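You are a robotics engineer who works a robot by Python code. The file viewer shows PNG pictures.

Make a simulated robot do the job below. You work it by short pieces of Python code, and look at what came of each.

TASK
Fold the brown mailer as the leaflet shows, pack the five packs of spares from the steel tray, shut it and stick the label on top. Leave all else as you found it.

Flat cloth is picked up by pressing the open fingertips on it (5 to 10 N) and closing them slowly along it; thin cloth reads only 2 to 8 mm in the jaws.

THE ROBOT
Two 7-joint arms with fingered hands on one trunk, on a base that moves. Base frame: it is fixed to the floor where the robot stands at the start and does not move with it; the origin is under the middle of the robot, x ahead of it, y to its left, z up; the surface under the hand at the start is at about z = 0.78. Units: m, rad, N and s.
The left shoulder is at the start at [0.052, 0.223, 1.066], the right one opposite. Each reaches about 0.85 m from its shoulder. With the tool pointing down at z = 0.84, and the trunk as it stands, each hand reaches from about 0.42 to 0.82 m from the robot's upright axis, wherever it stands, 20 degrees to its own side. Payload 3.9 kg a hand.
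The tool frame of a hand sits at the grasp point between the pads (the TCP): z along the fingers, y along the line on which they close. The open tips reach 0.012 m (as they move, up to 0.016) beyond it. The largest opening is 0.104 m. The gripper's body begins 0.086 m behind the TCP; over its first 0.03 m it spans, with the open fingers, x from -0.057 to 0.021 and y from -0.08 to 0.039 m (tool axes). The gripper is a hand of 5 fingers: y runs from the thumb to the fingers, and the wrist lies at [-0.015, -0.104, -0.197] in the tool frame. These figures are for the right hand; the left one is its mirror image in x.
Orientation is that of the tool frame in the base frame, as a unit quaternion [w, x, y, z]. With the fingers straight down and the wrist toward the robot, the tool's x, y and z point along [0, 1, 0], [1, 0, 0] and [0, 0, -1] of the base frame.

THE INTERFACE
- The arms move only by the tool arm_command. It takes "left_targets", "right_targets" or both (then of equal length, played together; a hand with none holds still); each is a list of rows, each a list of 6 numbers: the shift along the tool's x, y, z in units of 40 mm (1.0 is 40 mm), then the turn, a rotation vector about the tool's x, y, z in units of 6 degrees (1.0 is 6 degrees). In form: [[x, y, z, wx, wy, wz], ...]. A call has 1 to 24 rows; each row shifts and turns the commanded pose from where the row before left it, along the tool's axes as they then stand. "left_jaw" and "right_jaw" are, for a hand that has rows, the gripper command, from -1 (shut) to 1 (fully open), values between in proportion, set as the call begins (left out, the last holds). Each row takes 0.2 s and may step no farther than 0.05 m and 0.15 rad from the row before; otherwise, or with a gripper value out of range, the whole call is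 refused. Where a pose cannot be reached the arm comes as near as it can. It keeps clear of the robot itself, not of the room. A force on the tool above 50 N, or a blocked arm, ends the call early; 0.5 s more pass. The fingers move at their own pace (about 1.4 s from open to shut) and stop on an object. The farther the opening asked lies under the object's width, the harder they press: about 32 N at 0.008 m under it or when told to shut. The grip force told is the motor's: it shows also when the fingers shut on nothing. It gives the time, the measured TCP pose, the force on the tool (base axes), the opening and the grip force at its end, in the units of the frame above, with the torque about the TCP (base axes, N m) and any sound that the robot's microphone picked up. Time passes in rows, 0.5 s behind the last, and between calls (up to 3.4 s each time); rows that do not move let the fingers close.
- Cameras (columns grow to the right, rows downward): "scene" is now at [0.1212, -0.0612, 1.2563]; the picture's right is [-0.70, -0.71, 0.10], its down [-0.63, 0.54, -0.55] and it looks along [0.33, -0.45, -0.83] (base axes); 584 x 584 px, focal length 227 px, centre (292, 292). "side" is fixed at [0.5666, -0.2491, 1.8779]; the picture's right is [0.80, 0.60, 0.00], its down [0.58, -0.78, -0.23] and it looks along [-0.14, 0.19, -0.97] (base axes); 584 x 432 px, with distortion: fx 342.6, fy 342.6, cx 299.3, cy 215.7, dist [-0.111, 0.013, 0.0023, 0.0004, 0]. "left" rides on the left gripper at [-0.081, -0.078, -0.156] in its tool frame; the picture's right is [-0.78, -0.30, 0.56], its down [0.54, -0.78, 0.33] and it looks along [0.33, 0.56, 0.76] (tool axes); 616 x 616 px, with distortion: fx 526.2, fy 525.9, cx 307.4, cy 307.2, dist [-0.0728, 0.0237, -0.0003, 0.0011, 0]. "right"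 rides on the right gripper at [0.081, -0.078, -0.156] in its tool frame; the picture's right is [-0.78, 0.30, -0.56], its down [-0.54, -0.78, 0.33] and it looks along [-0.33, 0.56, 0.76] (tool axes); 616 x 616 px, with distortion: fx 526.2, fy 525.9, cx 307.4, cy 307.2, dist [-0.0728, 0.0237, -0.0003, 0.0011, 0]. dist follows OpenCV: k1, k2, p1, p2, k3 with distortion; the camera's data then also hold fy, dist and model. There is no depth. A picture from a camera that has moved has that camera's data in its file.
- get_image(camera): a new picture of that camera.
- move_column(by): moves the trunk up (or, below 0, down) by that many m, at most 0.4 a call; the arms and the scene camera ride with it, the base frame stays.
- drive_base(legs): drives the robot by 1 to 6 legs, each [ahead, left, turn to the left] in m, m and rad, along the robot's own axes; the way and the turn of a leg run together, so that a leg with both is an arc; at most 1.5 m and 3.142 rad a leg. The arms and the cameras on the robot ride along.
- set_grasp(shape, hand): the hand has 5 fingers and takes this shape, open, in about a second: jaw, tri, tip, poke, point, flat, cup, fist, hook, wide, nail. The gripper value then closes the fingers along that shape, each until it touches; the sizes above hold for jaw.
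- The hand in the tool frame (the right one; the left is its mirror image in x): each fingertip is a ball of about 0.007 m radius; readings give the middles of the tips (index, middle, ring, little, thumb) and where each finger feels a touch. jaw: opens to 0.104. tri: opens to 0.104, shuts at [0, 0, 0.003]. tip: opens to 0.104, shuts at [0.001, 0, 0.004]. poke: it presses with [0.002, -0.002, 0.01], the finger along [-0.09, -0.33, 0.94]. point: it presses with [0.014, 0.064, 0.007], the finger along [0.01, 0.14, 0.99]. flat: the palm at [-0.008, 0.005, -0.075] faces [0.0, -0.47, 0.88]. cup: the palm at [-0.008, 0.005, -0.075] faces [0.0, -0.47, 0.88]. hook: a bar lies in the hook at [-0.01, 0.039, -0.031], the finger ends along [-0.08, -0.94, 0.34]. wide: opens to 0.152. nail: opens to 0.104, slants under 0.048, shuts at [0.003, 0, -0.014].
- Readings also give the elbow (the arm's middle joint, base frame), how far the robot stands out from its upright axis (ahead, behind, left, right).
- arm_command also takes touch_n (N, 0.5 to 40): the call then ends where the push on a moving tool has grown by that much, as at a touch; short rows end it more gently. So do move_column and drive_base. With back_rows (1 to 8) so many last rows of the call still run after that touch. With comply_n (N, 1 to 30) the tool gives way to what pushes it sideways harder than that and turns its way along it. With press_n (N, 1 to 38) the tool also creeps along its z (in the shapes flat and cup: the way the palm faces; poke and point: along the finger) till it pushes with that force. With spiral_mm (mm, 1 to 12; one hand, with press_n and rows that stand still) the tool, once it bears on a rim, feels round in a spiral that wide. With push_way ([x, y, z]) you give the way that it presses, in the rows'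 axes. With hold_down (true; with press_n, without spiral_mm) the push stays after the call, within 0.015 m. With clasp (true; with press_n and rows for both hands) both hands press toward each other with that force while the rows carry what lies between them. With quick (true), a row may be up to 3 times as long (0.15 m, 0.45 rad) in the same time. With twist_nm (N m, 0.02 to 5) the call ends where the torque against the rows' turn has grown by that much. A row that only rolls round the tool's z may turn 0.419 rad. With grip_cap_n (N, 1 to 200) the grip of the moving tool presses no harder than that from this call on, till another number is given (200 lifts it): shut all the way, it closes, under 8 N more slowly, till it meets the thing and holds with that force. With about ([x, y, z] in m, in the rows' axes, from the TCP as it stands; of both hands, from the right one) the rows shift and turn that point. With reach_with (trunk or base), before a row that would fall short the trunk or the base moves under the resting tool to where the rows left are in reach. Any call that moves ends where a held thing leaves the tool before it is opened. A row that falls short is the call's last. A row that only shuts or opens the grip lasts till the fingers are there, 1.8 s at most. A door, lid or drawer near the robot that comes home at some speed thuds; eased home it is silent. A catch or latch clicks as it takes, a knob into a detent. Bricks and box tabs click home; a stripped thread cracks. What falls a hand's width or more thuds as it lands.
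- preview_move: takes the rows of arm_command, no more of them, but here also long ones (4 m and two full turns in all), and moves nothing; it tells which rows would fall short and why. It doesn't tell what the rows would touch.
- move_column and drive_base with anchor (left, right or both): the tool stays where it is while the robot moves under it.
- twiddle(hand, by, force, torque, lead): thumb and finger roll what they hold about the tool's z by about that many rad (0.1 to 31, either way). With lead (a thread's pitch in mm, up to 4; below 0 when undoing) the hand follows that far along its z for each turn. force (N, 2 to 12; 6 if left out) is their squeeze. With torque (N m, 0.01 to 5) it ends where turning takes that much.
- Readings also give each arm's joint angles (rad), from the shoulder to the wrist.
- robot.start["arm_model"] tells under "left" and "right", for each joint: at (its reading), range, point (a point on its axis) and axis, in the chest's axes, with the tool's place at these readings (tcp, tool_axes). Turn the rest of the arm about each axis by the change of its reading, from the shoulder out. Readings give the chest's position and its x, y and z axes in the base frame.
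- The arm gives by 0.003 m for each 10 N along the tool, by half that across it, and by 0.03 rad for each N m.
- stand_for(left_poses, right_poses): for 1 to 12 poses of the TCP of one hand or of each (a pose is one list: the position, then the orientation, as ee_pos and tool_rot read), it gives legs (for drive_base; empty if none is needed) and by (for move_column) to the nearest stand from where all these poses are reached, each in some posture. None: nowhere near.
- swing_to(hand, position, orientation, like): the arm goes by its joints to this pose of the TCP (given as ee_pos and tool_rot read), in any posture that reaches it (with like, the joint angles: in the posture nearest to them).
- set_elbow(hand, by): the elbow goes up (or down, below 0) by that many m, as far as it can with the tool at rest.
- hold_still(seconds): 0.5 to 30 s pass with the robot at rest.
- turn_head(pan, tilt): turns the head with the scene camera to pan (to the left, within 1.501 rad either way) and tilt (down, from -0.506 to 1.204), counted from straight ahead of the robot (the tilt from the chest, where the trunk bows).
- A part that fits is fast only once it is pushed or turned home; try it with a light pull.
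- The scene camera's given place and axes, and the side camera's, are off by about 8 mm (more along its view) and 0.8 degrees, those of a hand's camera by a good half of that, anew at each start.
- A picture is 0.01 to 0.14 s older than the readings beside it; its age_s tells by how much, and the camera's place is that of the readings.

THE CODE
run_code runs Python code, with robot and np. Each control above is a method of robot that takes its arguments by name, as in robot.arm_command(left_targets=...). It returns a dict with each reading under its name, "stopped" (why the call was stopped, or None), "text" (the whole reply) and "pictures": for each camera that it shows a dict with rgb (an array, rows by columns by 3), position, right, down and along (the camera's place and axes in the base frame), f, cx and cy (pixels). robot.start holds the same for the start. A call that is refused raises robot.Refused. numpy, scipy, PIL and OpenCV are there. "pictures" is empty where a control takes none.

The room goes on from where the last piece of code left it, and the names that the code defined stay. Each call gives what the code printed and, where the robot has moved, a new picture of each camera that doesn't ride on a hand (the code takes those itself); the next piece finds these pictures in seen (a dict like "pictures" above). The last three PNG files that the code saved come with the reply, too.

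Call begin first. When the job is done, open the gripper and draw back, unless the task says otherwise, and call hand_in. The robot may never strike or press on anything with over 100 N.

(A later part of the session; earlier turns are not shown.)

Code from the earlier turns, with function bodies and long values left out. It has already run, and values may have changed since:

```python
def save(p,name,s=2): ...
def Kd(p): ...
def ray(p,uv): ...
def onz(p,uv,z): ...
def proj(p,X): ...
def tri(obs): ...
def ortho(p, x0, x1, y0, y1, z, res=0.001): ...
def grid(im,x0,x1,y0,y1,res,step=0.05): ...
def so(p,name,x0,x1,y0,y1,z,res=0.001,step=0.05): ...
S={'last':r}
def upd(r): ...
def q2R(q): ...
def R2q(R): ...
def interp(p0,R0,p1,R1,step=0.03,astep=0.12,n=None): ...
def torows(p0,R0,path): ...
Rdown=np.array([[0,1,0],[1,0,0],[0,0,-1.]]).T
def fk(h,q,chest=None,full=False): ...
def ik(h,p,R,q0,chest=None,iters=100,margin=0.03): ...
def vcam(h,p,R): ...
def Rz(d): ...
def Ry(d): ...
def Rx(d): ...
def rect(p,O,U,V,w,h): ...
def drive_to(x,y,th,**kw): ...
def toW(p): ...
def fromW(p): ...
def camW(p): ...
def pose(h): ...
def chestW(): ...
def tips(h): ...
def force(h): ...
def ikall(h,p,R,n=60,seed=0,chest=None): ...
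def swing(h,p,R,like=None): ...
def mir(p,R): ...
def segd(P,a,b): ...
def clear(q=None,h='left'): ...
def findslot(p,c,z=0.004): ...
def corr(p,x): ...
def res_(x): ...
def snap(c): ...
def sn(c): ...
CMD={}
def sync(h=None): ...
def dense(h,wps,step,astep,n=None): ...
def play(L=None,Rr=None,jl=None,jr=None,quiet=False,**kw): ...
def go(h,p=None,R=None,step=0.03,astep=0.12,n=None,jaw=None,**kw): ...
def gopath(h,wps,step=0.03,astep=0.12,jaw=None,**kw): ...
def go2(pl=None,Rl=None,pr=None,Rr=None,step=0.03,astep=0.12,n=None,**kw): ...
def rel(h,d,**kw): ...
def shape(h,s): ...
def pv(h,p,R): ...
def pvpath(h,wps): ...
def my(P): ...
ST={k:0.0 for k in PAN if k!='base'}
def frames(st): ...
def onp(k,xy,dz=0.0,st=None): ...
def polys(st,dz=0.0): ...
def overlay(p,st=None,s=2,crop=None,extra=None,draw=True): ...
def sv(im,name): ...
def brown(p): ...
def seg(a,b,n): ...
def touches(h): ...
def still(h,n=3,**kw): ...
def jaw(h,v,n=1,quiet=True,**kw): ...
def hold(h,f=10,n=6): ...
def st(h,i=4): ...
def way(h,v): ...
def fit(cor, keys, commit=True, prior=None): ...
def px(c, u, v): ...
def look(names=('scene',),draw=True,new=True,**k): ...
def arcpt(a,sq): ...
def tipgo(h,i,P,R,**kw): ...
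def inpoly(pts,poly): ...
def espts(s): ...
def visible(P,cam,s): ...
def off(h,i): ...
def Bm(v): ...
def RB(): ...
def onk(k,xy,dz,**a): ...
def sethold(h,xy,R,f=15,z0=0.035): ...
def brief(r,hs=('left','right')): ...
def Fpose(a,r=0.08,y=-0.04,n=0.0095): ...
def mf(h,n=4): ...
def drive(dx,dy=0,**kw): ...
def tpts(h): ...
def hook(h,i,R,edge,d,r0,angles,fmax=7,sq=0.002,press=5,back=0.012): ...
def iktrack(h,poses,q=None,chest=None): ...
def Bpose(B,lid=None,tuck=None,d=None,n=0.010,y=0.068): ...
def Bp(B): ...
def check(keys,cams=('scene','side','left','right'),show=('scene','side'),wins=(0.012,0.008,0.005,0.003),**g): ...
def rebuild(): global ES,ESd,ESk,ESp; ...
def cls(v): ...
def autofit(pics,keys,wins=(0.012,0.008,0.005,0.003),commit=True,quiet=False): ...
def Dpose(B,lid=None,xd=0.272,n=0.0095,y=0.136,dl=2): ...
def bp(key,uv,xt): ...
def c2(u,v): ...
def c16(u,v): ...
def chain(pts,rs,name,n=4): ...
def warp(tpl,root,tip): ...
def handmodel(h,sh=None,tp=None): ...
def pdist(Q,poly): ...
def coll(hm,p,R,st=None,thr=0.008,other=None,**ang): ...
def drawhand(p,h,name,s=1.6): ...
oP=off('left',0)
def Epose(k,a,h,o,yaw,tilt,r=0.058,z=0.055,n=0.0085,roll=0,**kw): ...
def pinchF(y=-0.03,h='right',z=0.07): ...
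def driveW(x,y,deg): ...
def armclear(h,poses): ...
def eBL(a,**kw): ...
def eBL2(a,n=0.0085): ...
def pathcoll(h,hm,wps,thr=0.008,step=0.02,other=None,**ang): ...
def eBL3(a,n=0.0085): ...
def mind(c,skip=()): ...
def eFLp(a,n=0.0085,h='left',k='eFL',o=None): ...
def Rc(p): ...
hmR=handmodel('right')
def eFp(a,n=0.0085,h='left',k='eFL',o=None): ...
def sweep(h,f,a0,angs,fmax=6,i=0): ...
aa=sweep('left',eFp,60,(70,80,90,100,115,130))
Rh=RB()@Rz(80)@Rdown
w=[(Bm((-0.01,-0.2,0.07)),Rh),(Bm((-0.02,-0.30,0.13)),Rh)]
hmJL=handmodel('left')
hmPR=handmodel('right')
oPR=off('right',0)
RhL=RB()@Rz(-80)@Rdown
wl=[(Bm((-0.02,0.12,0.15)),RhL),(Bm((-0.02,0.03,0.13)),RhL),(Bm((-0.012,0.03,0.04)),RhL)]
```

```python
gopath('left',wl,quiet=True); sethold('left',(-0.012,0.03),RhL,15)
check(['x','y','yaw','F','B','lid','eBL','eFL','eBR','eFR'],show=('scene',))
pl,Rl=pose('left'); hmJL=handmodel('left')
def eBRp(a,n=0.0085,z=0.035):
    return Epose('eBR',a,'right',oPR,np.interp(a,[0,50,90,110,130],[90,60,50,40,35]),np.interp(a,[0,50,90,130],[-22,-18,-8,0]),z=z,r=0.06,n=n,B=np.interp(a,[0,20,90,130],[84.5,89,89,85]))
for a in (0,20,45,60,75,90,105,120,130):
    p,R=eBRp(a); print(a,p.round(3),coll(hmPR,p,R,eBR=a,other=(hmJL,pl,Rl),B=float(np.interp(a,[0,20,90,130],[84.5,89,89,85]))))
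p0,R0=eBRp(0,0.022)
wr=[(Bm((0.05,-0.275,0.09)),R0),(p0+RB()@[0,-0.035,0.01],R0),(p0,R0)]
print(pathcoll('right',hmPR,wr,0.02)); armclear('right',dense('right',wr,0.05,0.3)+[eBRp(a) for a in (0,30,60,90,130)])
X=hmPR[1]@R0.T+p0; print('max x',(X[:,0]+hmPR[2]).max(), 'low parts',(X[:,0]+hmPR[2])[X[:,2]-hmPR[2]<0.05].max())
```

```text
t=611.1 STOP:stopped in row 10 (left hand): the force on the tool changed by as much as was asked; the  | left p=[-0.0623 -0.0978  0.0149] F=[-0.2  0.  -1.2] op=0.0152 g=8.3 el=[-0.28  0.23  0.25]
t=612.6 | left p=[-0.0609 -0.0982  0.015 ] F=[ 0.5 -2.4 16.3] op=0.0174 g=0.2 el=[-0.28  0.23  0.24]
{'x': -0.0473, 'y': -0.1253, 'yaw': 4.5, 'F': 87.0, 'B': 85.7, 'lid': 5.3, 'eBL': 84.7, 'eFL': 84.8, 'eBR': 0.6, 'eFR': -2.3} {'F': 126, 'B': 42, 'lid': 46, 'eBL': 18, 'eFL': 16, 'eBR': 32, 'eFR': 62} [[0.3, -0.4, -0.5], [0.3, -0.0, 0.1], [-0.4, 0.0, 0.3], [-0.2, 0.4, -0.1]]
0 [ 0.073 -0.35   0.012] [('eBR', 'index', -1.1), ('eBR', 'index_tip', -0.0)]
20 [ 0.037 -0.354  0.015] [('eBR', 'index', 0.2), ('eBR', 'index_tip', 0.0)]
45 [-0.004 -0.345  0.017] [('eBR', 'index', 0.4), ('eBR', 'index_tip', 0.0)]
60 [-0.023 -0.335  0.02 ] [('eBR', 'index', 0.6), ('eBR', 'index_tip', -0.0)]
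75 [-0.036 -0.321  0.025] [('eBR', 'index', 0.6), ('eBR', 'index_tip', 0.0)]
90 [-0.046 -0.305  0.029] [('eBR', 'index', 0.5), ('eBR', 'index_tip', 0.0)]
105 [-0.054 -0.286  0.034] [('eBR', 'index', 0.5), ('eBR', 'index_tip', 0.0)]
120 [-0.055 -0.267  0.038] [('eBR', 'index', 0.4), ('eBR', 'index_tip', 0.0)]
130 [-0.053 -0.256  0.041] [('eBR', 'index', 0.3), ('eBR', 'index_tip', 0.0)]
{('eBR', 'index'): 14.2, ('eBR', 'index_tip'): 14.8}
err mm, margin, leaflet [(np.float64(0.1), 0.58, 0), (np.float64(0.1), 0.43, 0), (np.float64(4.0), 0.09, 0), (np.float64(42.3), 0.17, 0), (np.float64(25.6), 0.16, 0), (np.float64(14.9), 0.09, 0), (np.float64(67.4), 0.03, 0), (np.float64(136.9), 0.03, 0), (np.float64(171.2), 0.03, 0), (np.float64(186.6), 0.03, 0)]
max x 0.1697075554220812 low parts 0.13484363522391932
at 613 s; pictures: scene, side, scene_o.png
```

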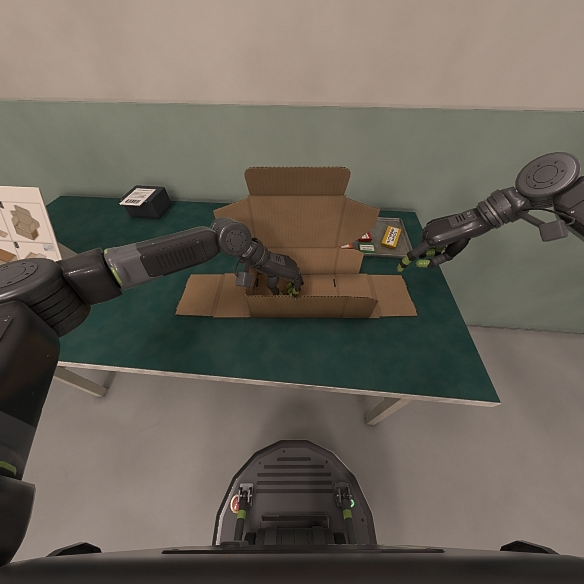

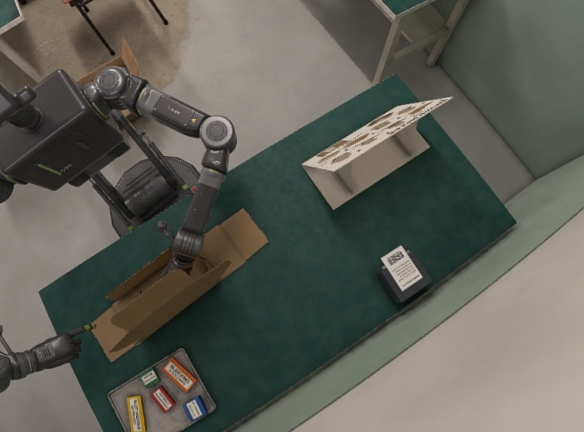

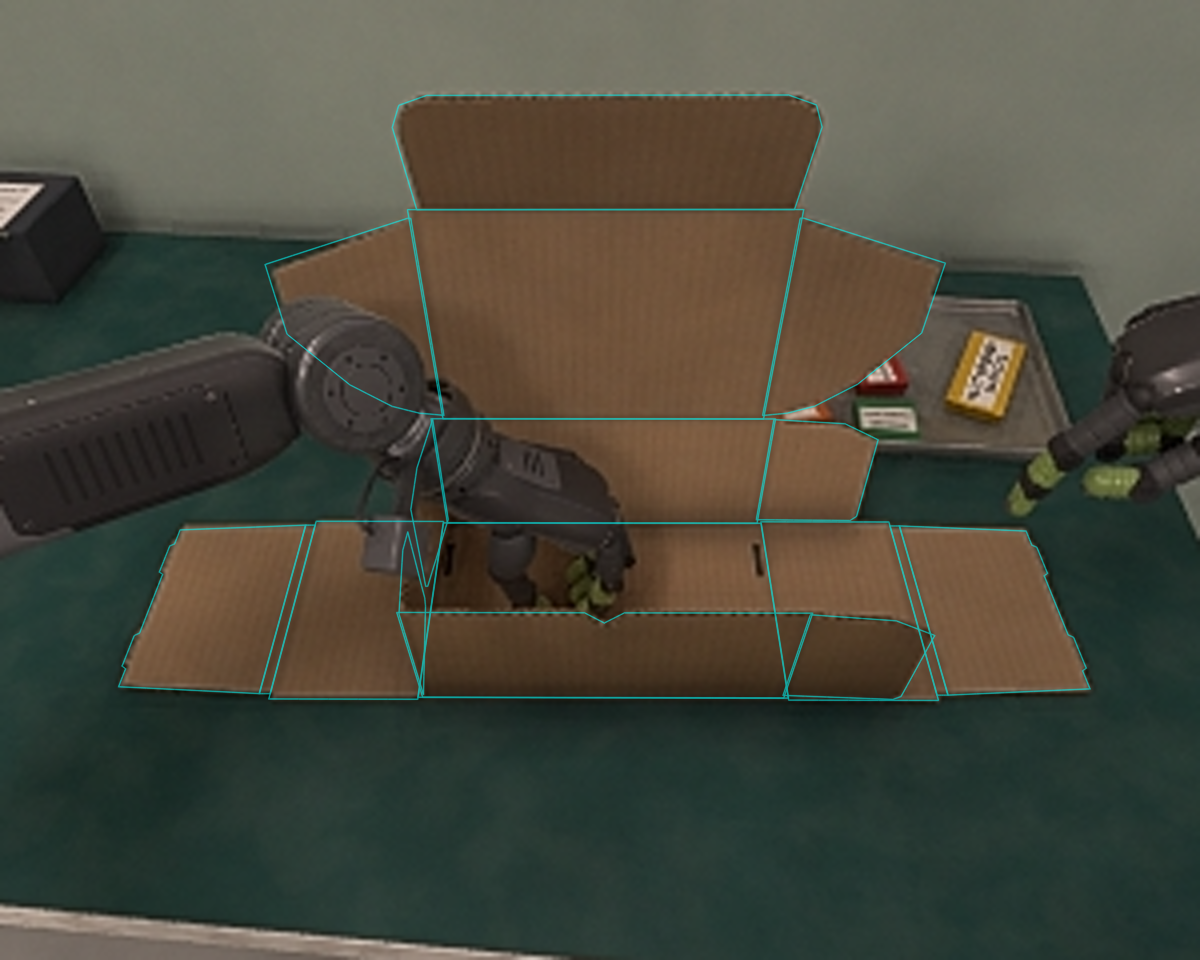

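```python
def eBRp(a,n=0.0085,z=0.04):
    return Epose('eBR',a,'right',oPR,np.interp(a,[0,50,90,110,130],[72,55,45,40,35]),np.interp(a,[0,50,90,130],[-22,-18,-8,0]),z=z,r=0.063,n=n,B=np.interp(a,[0,20,90,130],[85,89,89,85]))
for a in (0,20,45,60,75,90,105,120,130):
    p,R=eBRp(a); print(a,p.round(3),coll(hmPR,p,R,eBR=a,other=(hmJL,pl,Rl),B=float(np.interp(a,[0,20,90,130],[85,89,89,85]))))
p0,R0=eBRp(0,0.022)
wr=[(Bm((0.05,-0.275,0.09)),R0),(p0+RB()@[0,-0.025,0.01],R0),(p0,R0)]
print(pathcoll('right',hmPR,wr,0.02)); armclear('right',dense('right',wr,0.05,0.3)+[eBRp(a) for a in (0,30,60,90,130)])
X=hmPR[1]@R0.T+p0; print('max x',(X[:,0]+hmPR[2]).max(), 'low parts',(X[:,0]+hmPR[2])[X[:,2]-hmPR[2]<0.05].max())
pvpath('right',wr+[eBRp(a) for a in (0,30,60,90,130)])
```

```text
0 [ 0.055 -0.355  0.017] [('eBR', 'index', -4.2), ('eBR', 'index_tip', -0.0)]
20 [ 0.022 -0.357  0.02 ] [('eBR', 'index', -0.5), ('eBR', 'index_tip', 0.0)]
45 [-0.013 -0.346  0.022] [('eBR', 'index', 0.3), ('eBR', 'index_tip', 0.0)]
60 [-0.03  -0.335  0.025] [('eBR', 'index', 0.5), ('eBR', 'index_tip', 0.0)]
75 [-0.044 -0.32   0.03 ] [('eBR', 'index', 0.5), ('eBR', 'index_tip', 0.0)]
90 [-0.054 -0.303  0.034] [('eBR', 'index', 0.5), ('eBR', 'index_tip', -0.0)]
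105 [-0.058 -0.285  0.039] [('eBR', 'index', 0.5), ('eBR', 'index_tip', 0.0)]
120 [-0.058 -0.266  0.043] [('eBR', 'index', 0.4), ('eBR', 'index_tip', 0.0)]
130 [-0.055 -0.254  0.046] [('eBR', 'index', 0.3), ('eBR', 'index_tip', 0.0)]
{('eBR', 'index'): 9.9, ('eBR', 'index_tip'): 11.6, ('eBR', 'thumb_tip'): 19.2}
err mm, margin, leaflet [(np.float64(0.3), 0.68, 0), (np.float64(0.0), 0.52, 0), (np.float64(0.1), 0.52, 0), (np.float64(0.2), 0.52, 0), (np.float64(0.1), 0.53, 0), (np.float64(0.2), 0.53, 0), (np.float64(0.0), 0.65, 0), (np.float64(0.2), 0.79, 0), (np.float64(0.2), 0.62, 0), (np.float64(0.2), 0.61, 0)]
max x 0.12101968078849316 low parts 0.10124320528995742
every row is in reach
at 613 s; pictures: scene, side
```

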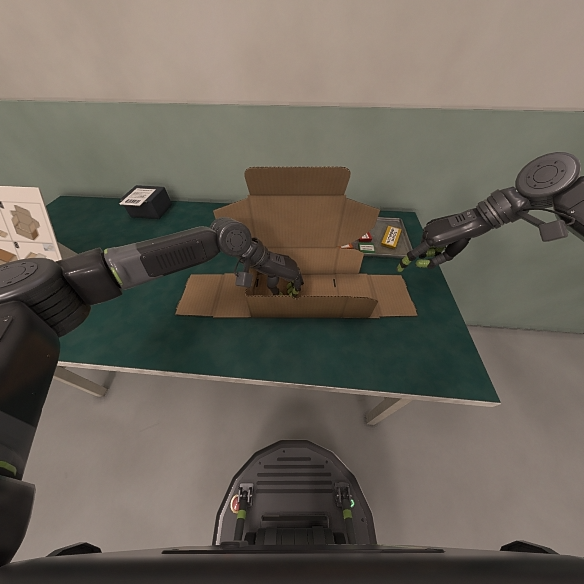

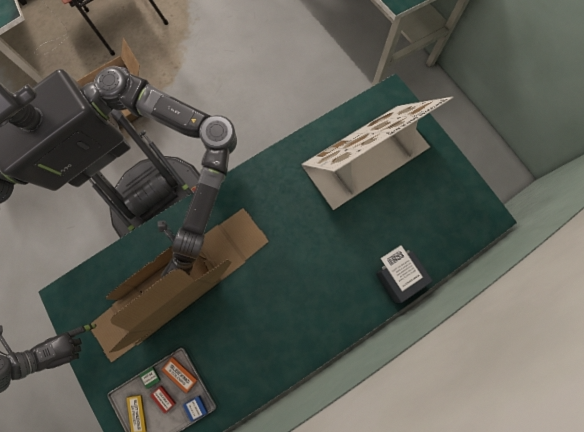

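```python
gopath('right',wr,quiet=True); st('right',0)
go('right',*eBRp(0,0.012),step=0.005,quiet=True); st('right',0)
aa=sweep('right',eBRp,0,(10,20,30,45,60),fmax=7)
check(['x','y','yaw','B','lid','eBR'],show=('scene','right'),eBR=aa-3,B=90)
```

```text
right tcp [ 0.0667 -0.3543  0.0169] tip [ 0.0669 -0.2936  0.0404] F [-0.2 -1.5  0.1] None | other F [ 1.  -2.8 14.9]
right tcp [ 0.0575 -0.3557  0.0183] tip [ 0.0577 -0.295   0.0418] F [ 1.1 -0.6 -0.2] right_touch: [[0.0206, 0.0582, -0.0258], -, -, -, -] | other F [-0.5 -0.3 15.5]
10 right tcp [ 0.0384 -0.3589  0.0222] tip [ 0.0423 -0.2982  0.0452] F [ 0.4  0.8 -0.2] right_touch: [[0.0213, 0.0579, -0.0226], -, -, -, -] | other F [-1.9  1.  14.8]
20 right tcp [ 0.0232 -0.3583  0.0209] tip [ 0.0314 -0.2987  0.0427] F [ 1.  -0.6  0.3] right_touch: [[0.0194, 0.0577, -0.021], -, -, -, -] | other F [-1.6  0.6 14.9]
30 right tcp [ 0.0071 -0.3553  0.0224] tip [ 0.0187 -0.2947  0.0437] F [0.8 0.1 0. ] right_touch: [[0.0204, 0.0609, -0.0171], -, -, -, -] | other F [-2.1  1.9 16.1]
45 right tcp [-0.0125 -0.3468  0.0235] tip [ 0.0044 -0.2869  0.0434] F [ 1.1  0.5 -0.3] right_touch: [[0.0188, 0.0655, 0.0023], -, -, -, -] | other F [-1.8  0.3 15.7]
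60 right tcp [-0.0299 -0.3357  0.0267] tip [-0.0081 -0.2775  0.0432] F [ 0.9 -0.5 -0.6] right_touch: [[0.0179, 0.0679, 0.0052], -, -, -, -] | other F [-2.3  0.7 16.1]
{'x': -0.0477, 'y': -0.1253, 'yaw': 4.5, 'B': 91.8, 'lid': 7.9, 'eBR': 58.7} {'B': 52, 'lid': 53, 'eBR': 49} [[0.6, -0.1, -0.4], [0.7, -0.1, -0.1], [-0.8, -0.2, 0.0], [-0.6, 0.4, -0.0]]
at 622 s; pictures: scene, side, scene_o.png, right_o.png
```

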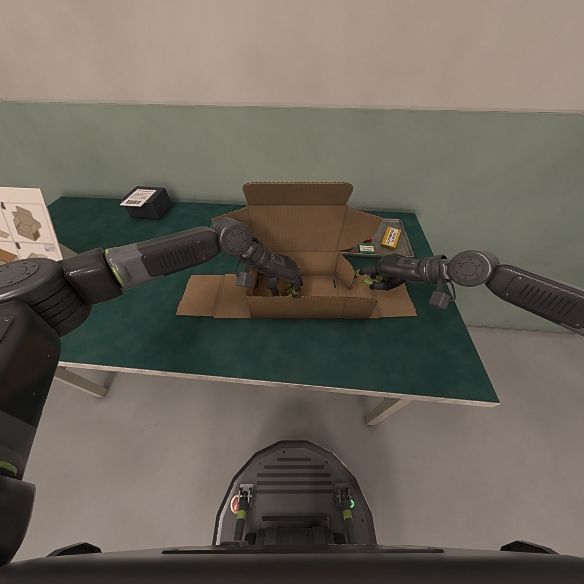

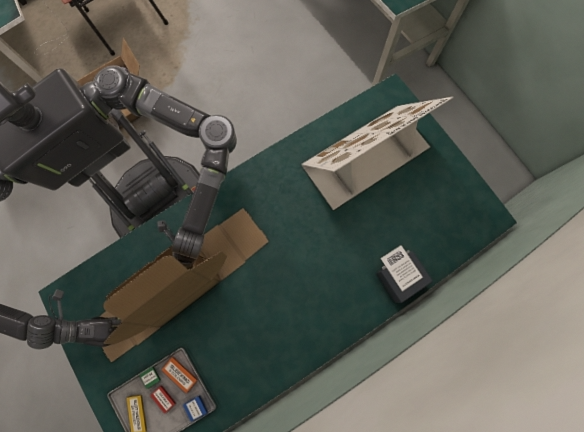

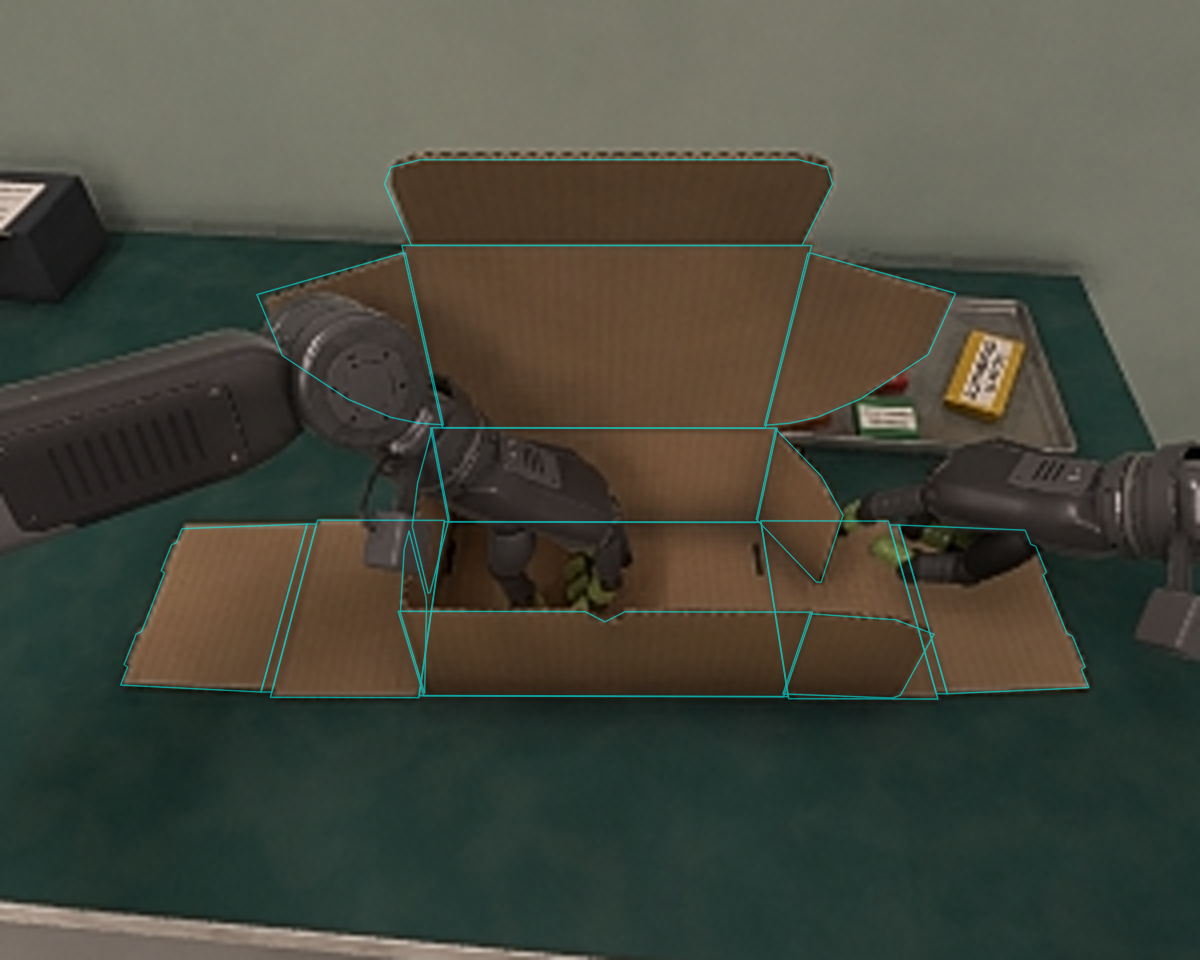

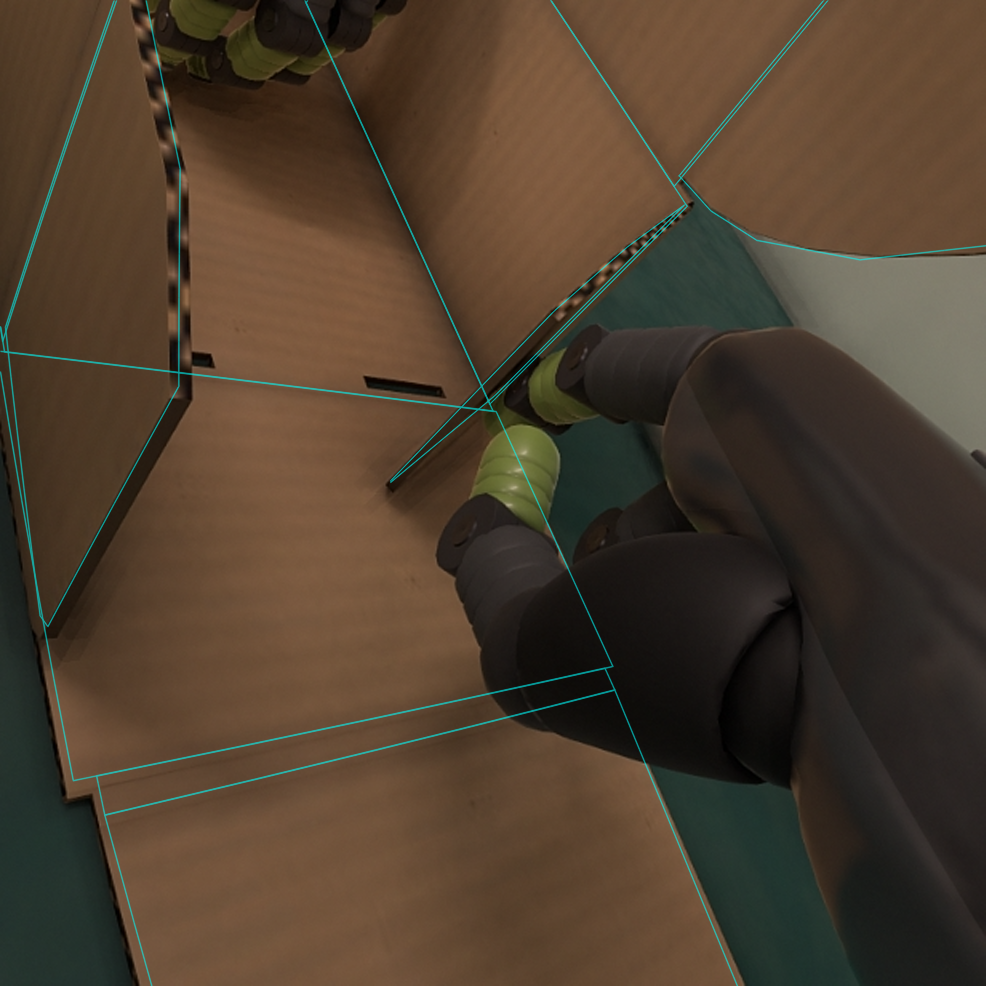

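```python
def eBRp(a,n=0.0085,z=0.04):
    return Epose('eBR',a,'right',oPR,np.interp(a,[0,50,90,110,130],[72,55,45,40,35]),np.interp(a,[0,50,90,130],[-22,-18,-8,0]),z=z,r=0.061,n=n,B=np.interp(a,[50,90,130],[91,90,85]))
aa=sweep('right',eBRp,60,(75,90,105,118,129),fmax=7)
check(['x','y','yaw','B','lid','eBR'],show=('scene',),eBR=aa-3,B=85)
if aa==129:
    sweep('right',eBRp,129,(100,68))
    check(['x','y','yaw','F','eFL','B','lid','eBL','eBR','eFR'],show=('scene','right'),eBR=84,B=85)
```

```text
75 right tcp [-0.0422 -0.3209  0.0275] tip [-0.0171 -0.2633  0.0401] F [ 0.4 -1.  -0.4] right_touch: [[0.0193, 0.0682, 0.0056], -, -, -, -] | other F [-1.1  2.4 14.8]
90 right tcp [-0.0512 -0.3038  0.034 ] tip [-0.0218 -0.2475  0.0426] F [ 0.5 -1.4 -0.1] right_touch: [[0.0189, 0.0666, 0.0061], -, -, -, -] | other F [-1.   2.5 15.3]
105 right tcp [-0.0559 -0.2858  0.0401] tip [-0.0207 -0.2321  0.0457] F [ 0.3 -1.3 -0.5] right_touch: [[0.0184, 0.068, 0.0053], -, -, -, -] | other F [-0.8  1.1 12.8]
118 right tcp [-0.0566 -0.2687  0.042 ] tip [-0.0197 -0.2168  0.045 ] F [-0.6 -0.6 -0.7] right_touch: [[0.0191, 0.069, -0.0032], -, -, -, -] | other F [-2.   1.4 15.2]
129 right tcp [-0.0545 -0.2566  0.0455] tip [-0.016  -0.206   0.0456] F [-0.4 -1.3  0.3] right_touch: [[0.0185, 0.069, -0.0028], -, -, -, -] | other F [-0.5  1.8 14.9]
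{'x': -0.0476, 'y': -0.126, 'yaw': 4.4, 'B': 79.4, 'lid': 15.4, 'eBR': 125.6} {'B': 62, 'lid': 43, 'eBR': 37} [[0.4, 0.1, 0.1], [0.3, 0.2, -0.0], [-0.8, -0.0, -0.1], [0.0, -0.2, 0.1]]
100 right tcp [-0.0551 -0.2921  0.0361] tip [-0.0232 -0.2375  0.0422] F [-1.2  0.7 -0.2] None | other F [-2.2  0.9 16.2]
68 right tcp [-0.0381 -0.3273  0.0275] tip [-0.0147 -0.27    0.0418] F [-0.3  0.5  0.2] None | other F [-0.5  2.4 15.3]
{'x': -0.0477, 'y': -0.1254, 'yaw': 4.5, 'F': 87.5, 'eFL': 85.2, 'B': 83.5, 'lid': 9.2, 'eBL': 86.9, 'eBR': 88.5, 'eFR': -2.1} {'F': 97, 'eFL': 16, 'B': 53, 'lid': 39, 'eBL': 11, 'eBR': 56, 'eFR': 44} [[0.6, 0.1, -0.5], [0.4, -0.3, 0.2], [-0.8, -0.1, -0.1], [-0.2, 0.4, 0.3]]
at 630 s; pictures: scene, side, scene_o.png, right_o.png
```

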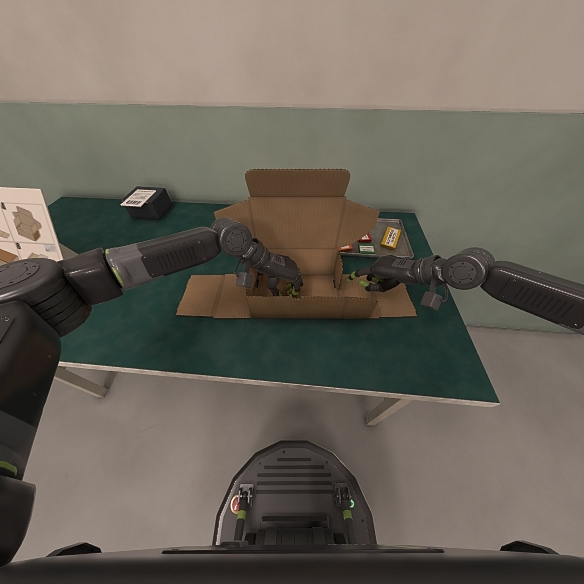

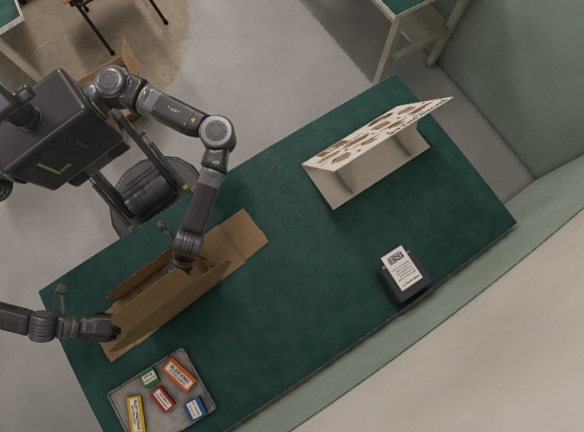

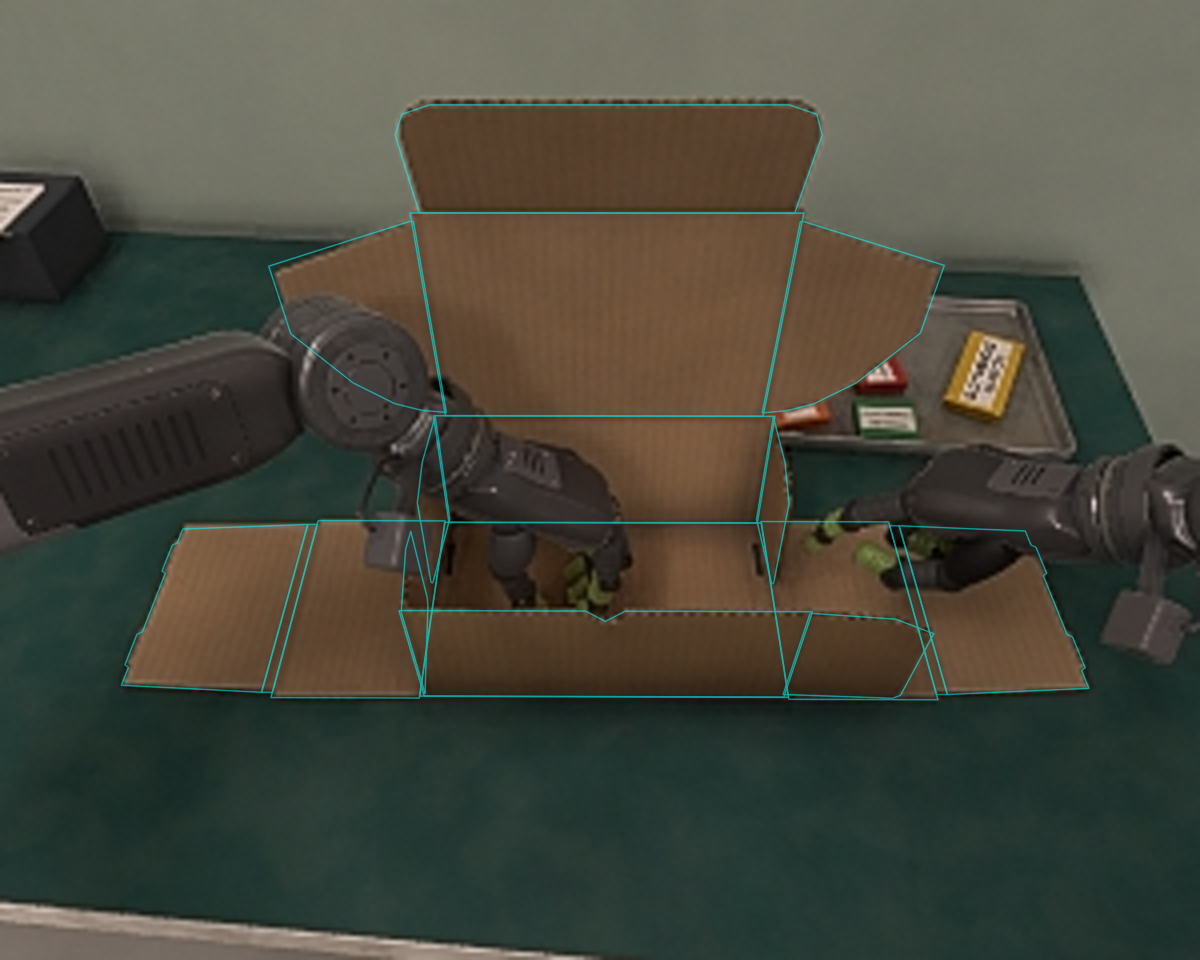

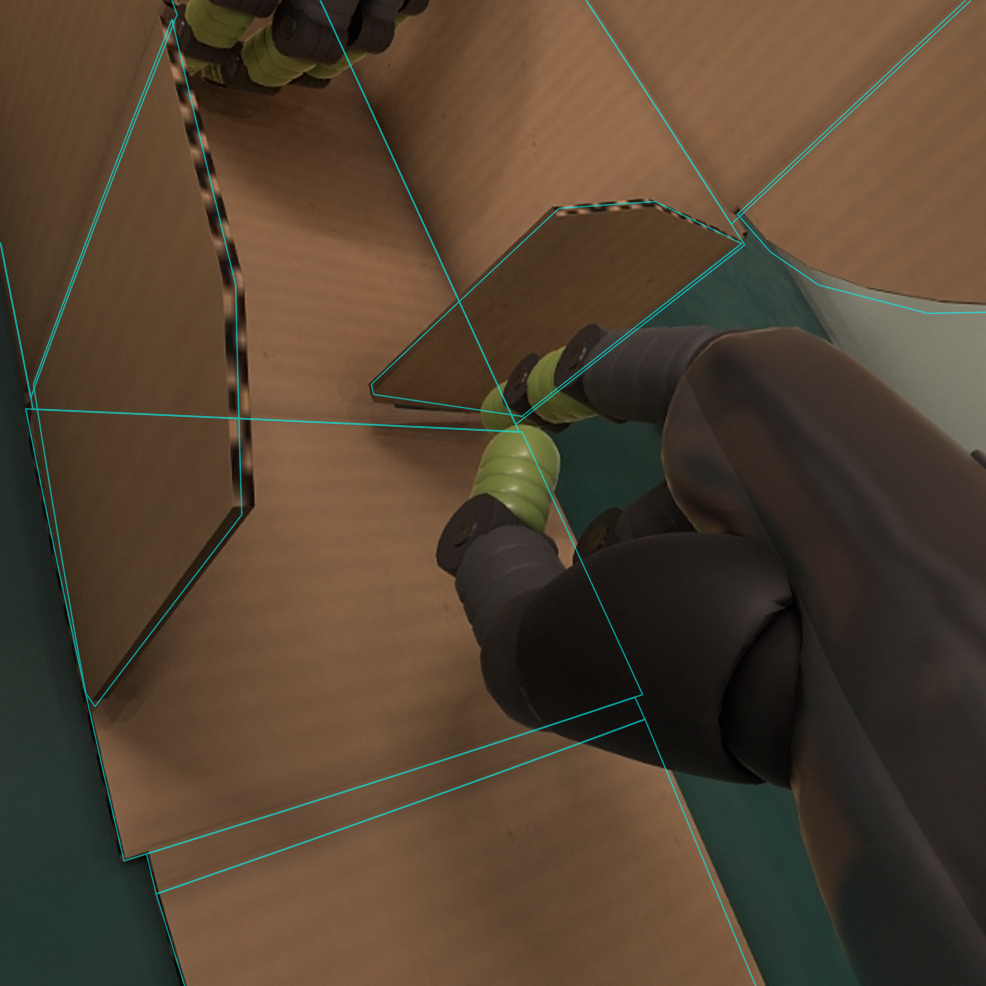

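```python
def eFRp(a,n=0.0085):
    return Epose('eFR',a,'right',oPR,np.interp(a,[0,60,90,130],[48,57,64,72]),-15,z=0.019,r=0.06,n=n,F=np.interp(a,[0,60,90,130],[88,90,90,88]))
p0,R0=eFRp(0,0.022)
p1,R1=CMD['right']
wr=[(p1+RB()@[0,-0.045,0.01],R1),(p0+RB()@[0,-0.05,0.03],R0),(p0,R0)]
c=pathcoll('right',hmPR,wr,0.02); print(c); armclear('right',dense('right',wr,0.05,0.3)+[eFRp(a) for a in (0,30,60,90,130)])
for a in (0,45,90,110,128): print(a,coll(hmPR,*eFRp(a),eFR=a,other=(hmJL,pl,Rl)))
if min(c.values())>4:
    gopath('right',wr,quiet=True); st('right',0)
    go('right',*eFRp(0,0.011),step=0.005,quiet=True)
    aa=sweep('right',eFRp,0,(10,20,30,45,60,75,90,105,118,129),fmax=6)
    check(['x','y','yaw','F','eFR'],show=('scene',),eFR=aa-2,F=88)
    if aa==129:
        sweep('right',eFRp,129,(100,68))
        check(['x','y','yaw','F','eFL','B','lid','eBL','eBR','eFR'],show=('scene','right'),eFR=85)
```

```text
{('eFR', 'index'): 11.1, ('eFR', 'index_tip'): 10.6, ('sR', 'index_tip'): 19.4, ('table', 'index_tip'): 12.7}
err mm, margin, leaflet [(np.float64(0.1), 0.78, 0), (np.float64(0.1), 0.63, 0), (np.float64(0.1), 0.49, 0), (np.float64(0.2), 0.38, 0), (np.float64(0.3), 0.35, 0), (np.float64(0.2), 0.33, 0), (np.float64(0.2), 0.37, 0), (np.float64(0.3), 0.53, 0), (np.float64(0.2), 0.66, 0), (np.float64(0.1), 0.78, 0), (np.float64(0.2), 0.83, 0)]
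0 [('eFR', 'index', 0.1), ('eFR', 'index_tip', -0.2)]
45 [('eFR', 'index', 0.4), ('eFR', 'index_tip', -0.5)]
90 [('eFR', 'index', 1.0), ('eFR', 'index_tip', 0.0)]
110 [('eFR', 'index', 1.1), ('eFR', 'index_tip', 0.2)]
128 [('eFR', 'index', 0.9), ('eFR', 'index_tip', 0.1)]
right tcp [-0.159  -0.3648  0.0047] tip [-0.1336 -0.3087  0.0204] F [-0.1  0.1 -0.4] None | other F [-0.4  1.9 15.1]
10 right tcp [-0.134  -0.3625  0.005 ] tip [-0.1107 -0.3058  0.0209] F [ 0.1 -0.1  0.4] right_touch: [[0.0107, 0.0694, 0.0048], -, -, -, -] | other F [ 0.1  1.9 14.4]
20 right tcp [-0.1226 -0.3619  0.0068] tip [-0.1014 -0.3052  0.0228] F [-1.4 -0.6 -0.8] right_touch: [[0.0096, 0.0681, 0.0068], -, -, -, -] | other F [-0.1  2.3 16.1]
30 right tcp [-0.1113 -0.3591  0.0049] tip [-0.0892 -0.301   0.0213] F [-1.8 -1.2 -1.3] right_touch: [[0.0104, 0.0694, 0.005], -, -, -, -] | other F [-0.9  1.1 15.4]
45 right tcp [-0.0949 -0.352   0.0046] tip [-0.0753 -0.293   0.0209] F [-1.4 -0.6 -0.6] right_touch: [[0.0102, 0.0693, 0.0053], -, -, -, -] | other F [ 0.2  1.1 14.8]
60 right tcp [-0.0812 -0.3417  0.0039] tip [-0.0635 -0.282   0.0202] F [ 0.3 -0.2  1.1] right_touch: [[0.0102, 0.0694, 0.0054], -, -, -, -] | other F [-1.   1.3 15.3]
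75 right tcp [-0.0703 -0.3279  0.0049] tip [-0.0564 -0.2672  0.0211] F [-0.4 -0.7 -0.9] right_touch: [[0.0193, 0.068, 0.0054], -, -, -, -] | other F [-0.7  1.1 15.7]
90 right tcp [-0.0643 -0.312   0.0055] tip [-0.0557 -0.2521  0.0225] F [-0.6 -1.8  0. ] right_touch: [[0.018, 0.0669, 0.0054], -, -, -, -] | other F [-2.3  0.7 15.1]
105 right tcp [-0.0604 -0.2969  0.0071] tip [-0.0541 -0.2339  0.0232] F [0.5 0.1 0.2] right_touch: [[0.0189, 0.0695, 0.0051], -, -, -, -] | other F [-1.5  1.7 14.9]
118 right tcp [-0.0636 -0.2837  0.006 ] tip [-0.0609 -0.2223  0.0226] F [ 0.6 -0.8  0.2] right_touch: [[0.0177, 0.0666, 0.0064], -, -, -, -] | other F [ 0.1  1.5 15.6]
129 right tcp [-0.0668 -0.2734  0.0063] tip [-0.0662 -0.2112  0.0231] F [-0.2 -0.2 -0.2] right_touch: [[0.0176, 0.069, 0.0055], -, -, -, -] | other F [-1.   0.6 14.3]
{'x': -0.0476, 'y': -0.1261, 'yaw': 4.5, 'F': 89.0, 'eFR': 131.2} {'F': 102, 'eFR': 48} [[0.5, 0.1, -0.7], [0.7, 0.3, -0.1], [-1.1, -0.2, -0.1], [-0.1, -0.1, 0.2]]
100 right tcp [-0.0629 -0.3025  0.0062] tip [-0.0561 -0.2406  0.0228] F [-0.2 -0.6  0.3] right_touch: [[0.0193, 0.068, 0.0042], -, -, -, -] | other F [-0.7  0.4 14.4]
68 right tcp [-0.0752 -0.3344  0.0069] tip [-0.0611 -0.2739  0.0238] F [-0.4  0.3 -0.9] None | other F [-0.9  0.3 15.9]
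{'x': -0.0479, 'y': -0.1259, 'yaw': 4.5, 'F': 88.9, 'eFL': 84.4, 'B': 81.1, 'lid': 12.6, 'eBL': 85.9, 'eBR': 87.9, 'eFR': 85.1} {'F': 98, 'eFL': 15, 'B': 61, 'lid': 42, 'eBL': 19, 'eBR': 51, 'eFR': 41} [[0.5, 0.1, -0.1], [0.6, -0.1, -0.0], [-0.9, -0.1, -0.2], [-0.1, 0.0, 0.1]]
at 648 s; pictures: scene, side, scene_o.png, right_o.png
```

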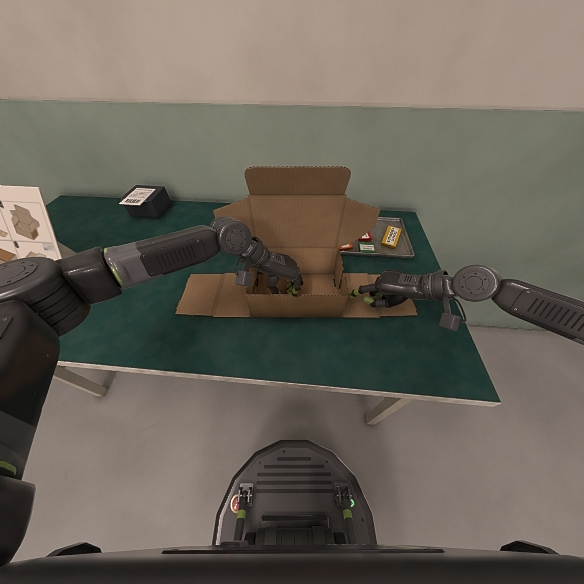

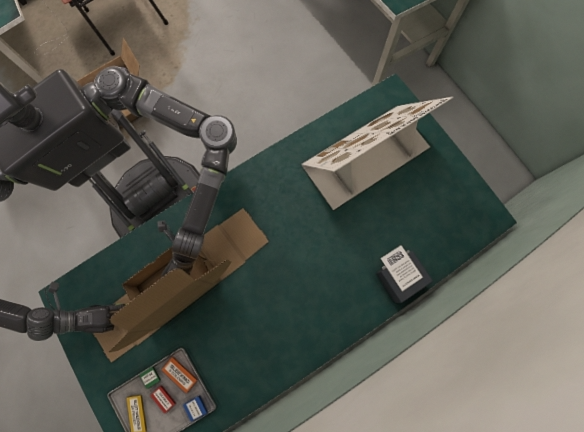

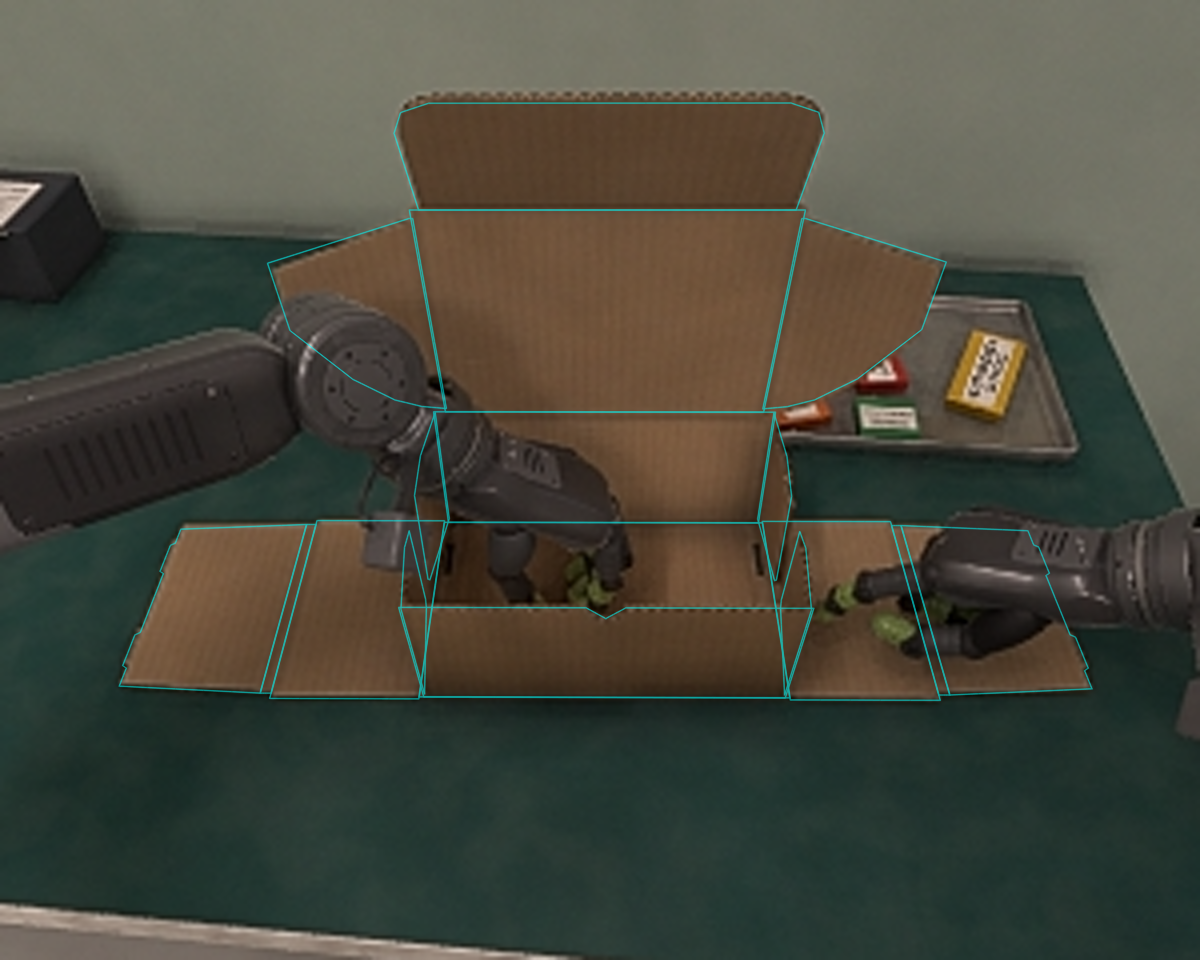

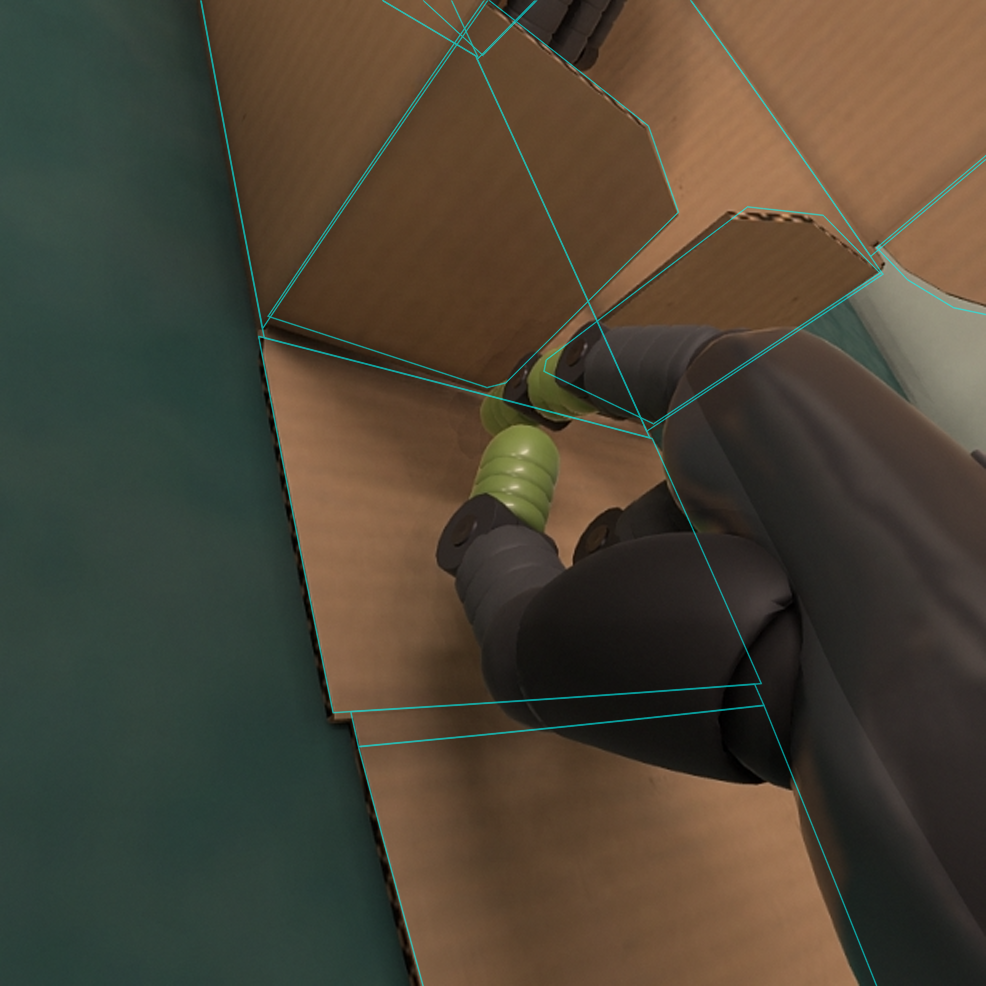

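```python
ST.update(B=84.5,lid=7.5)
rel('right',RB()@[0,-0.04,0.0],quiet=True); rel('right',(0,-0.02,0.09),quiet=True)
shape('right','nail'); sync('right'); jaw('right',0.05,6); print(S['last']['right_fingertips'],S['last']['right_opening'])
hmNR=handmodel('right')
RnR=RB()@Rz(90)@Ry(-4)@Rdown
edge=Bm((0,-0.312,0)); d=RB()@np.array([0,1.,0])
P=edge-d*0.012; p=np.array([P[0],P[1],0.008])-RnR@off('right',4)
print(edge,p,coll(hmNR,p,RnR)); armclear('right',[(p+[0,0,0.06],RnR),(p,RnR),(p+[0,0.05,0.08],RnR)])
for yy in (0.05,0.06,0.07):
  for yaw in (-80,-90):
    p=Bm((-0.008,yy,0.014)); print(yy,yaw,[c for c in coll(hmJL,p,RB()@Rz(yaw)@Rdown,thr=0.02) if c[0] not in('base','table')], min(min([c[2] for c in coll(hmJL,p,RB()@Rz(yaw)@Rdown,thr=0.1,sR=90,pR=t/2,iR=t/2) if c[0]=='iR']+[99]) for t in (70,90,110,130)))
```

```text
[[-0.0001, 0.034, -0.0087], [-0.0087, -0.0039, -0.0465], [-0.0254, -0.0075, -0.0569], [-0.0358, -0.0083, -0.0622], [0.0003, -0.0346, -0.0105]] 0.0548
[-0.0234 -0.4369  0.    ] [-0.0249 -0.4137 -0.0001] [('iR', 'index', 2.7), ('iR', 'index_tip', 1.0), ('iR', 'thumb_tip', 4.1), ('table', 'thumb_tip', np.float64(-0.0))]
err mm, margin, leaflet [(np.float64(0.1), 0.63, 0), (np.float64(0.3), 0.7, 0), (np.float64(0.0), 0.68, 0)]
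0.05 -80 [] 29.7
0.05 -90 [('dL', 'wrist_tip', 17.1)] 28.0
0.06 -80 [('eFL', 'thumb', 12.3), ('eBL', 'palm', 18.7), ('eBL', 'palm_tip', 18.8)] 39.4
0.06 -90 [('eFL', 'thumb', 11.8), ('eBL', 'palm', 19.9), ('eBL', 'palm_tip', 17.6), ('eBL', 'thumb', 18.2), ('dL', 'wrist_tip', 17.0)] 37.6
0.07 -80 [('eFL', 'palm_tip', 20.0), ('eFL', 'thumb', 2.3), ('eBL', 'palm', 14.3), ('eBL', 'palm_tip', 16.9), ('eBL', 'thumb', 17.1)] 48.8
0.07 -90 [('eFL', 'thumb', 1.9), ('eBL', 'palm', 14.4), ('eBL', 'palm_tip', 14.7), ('eBL', 'thumb', 11.4), ('dL', 'wrist_tip', 16.8)] 47.4
at 653 s; pictures: scene, side
```

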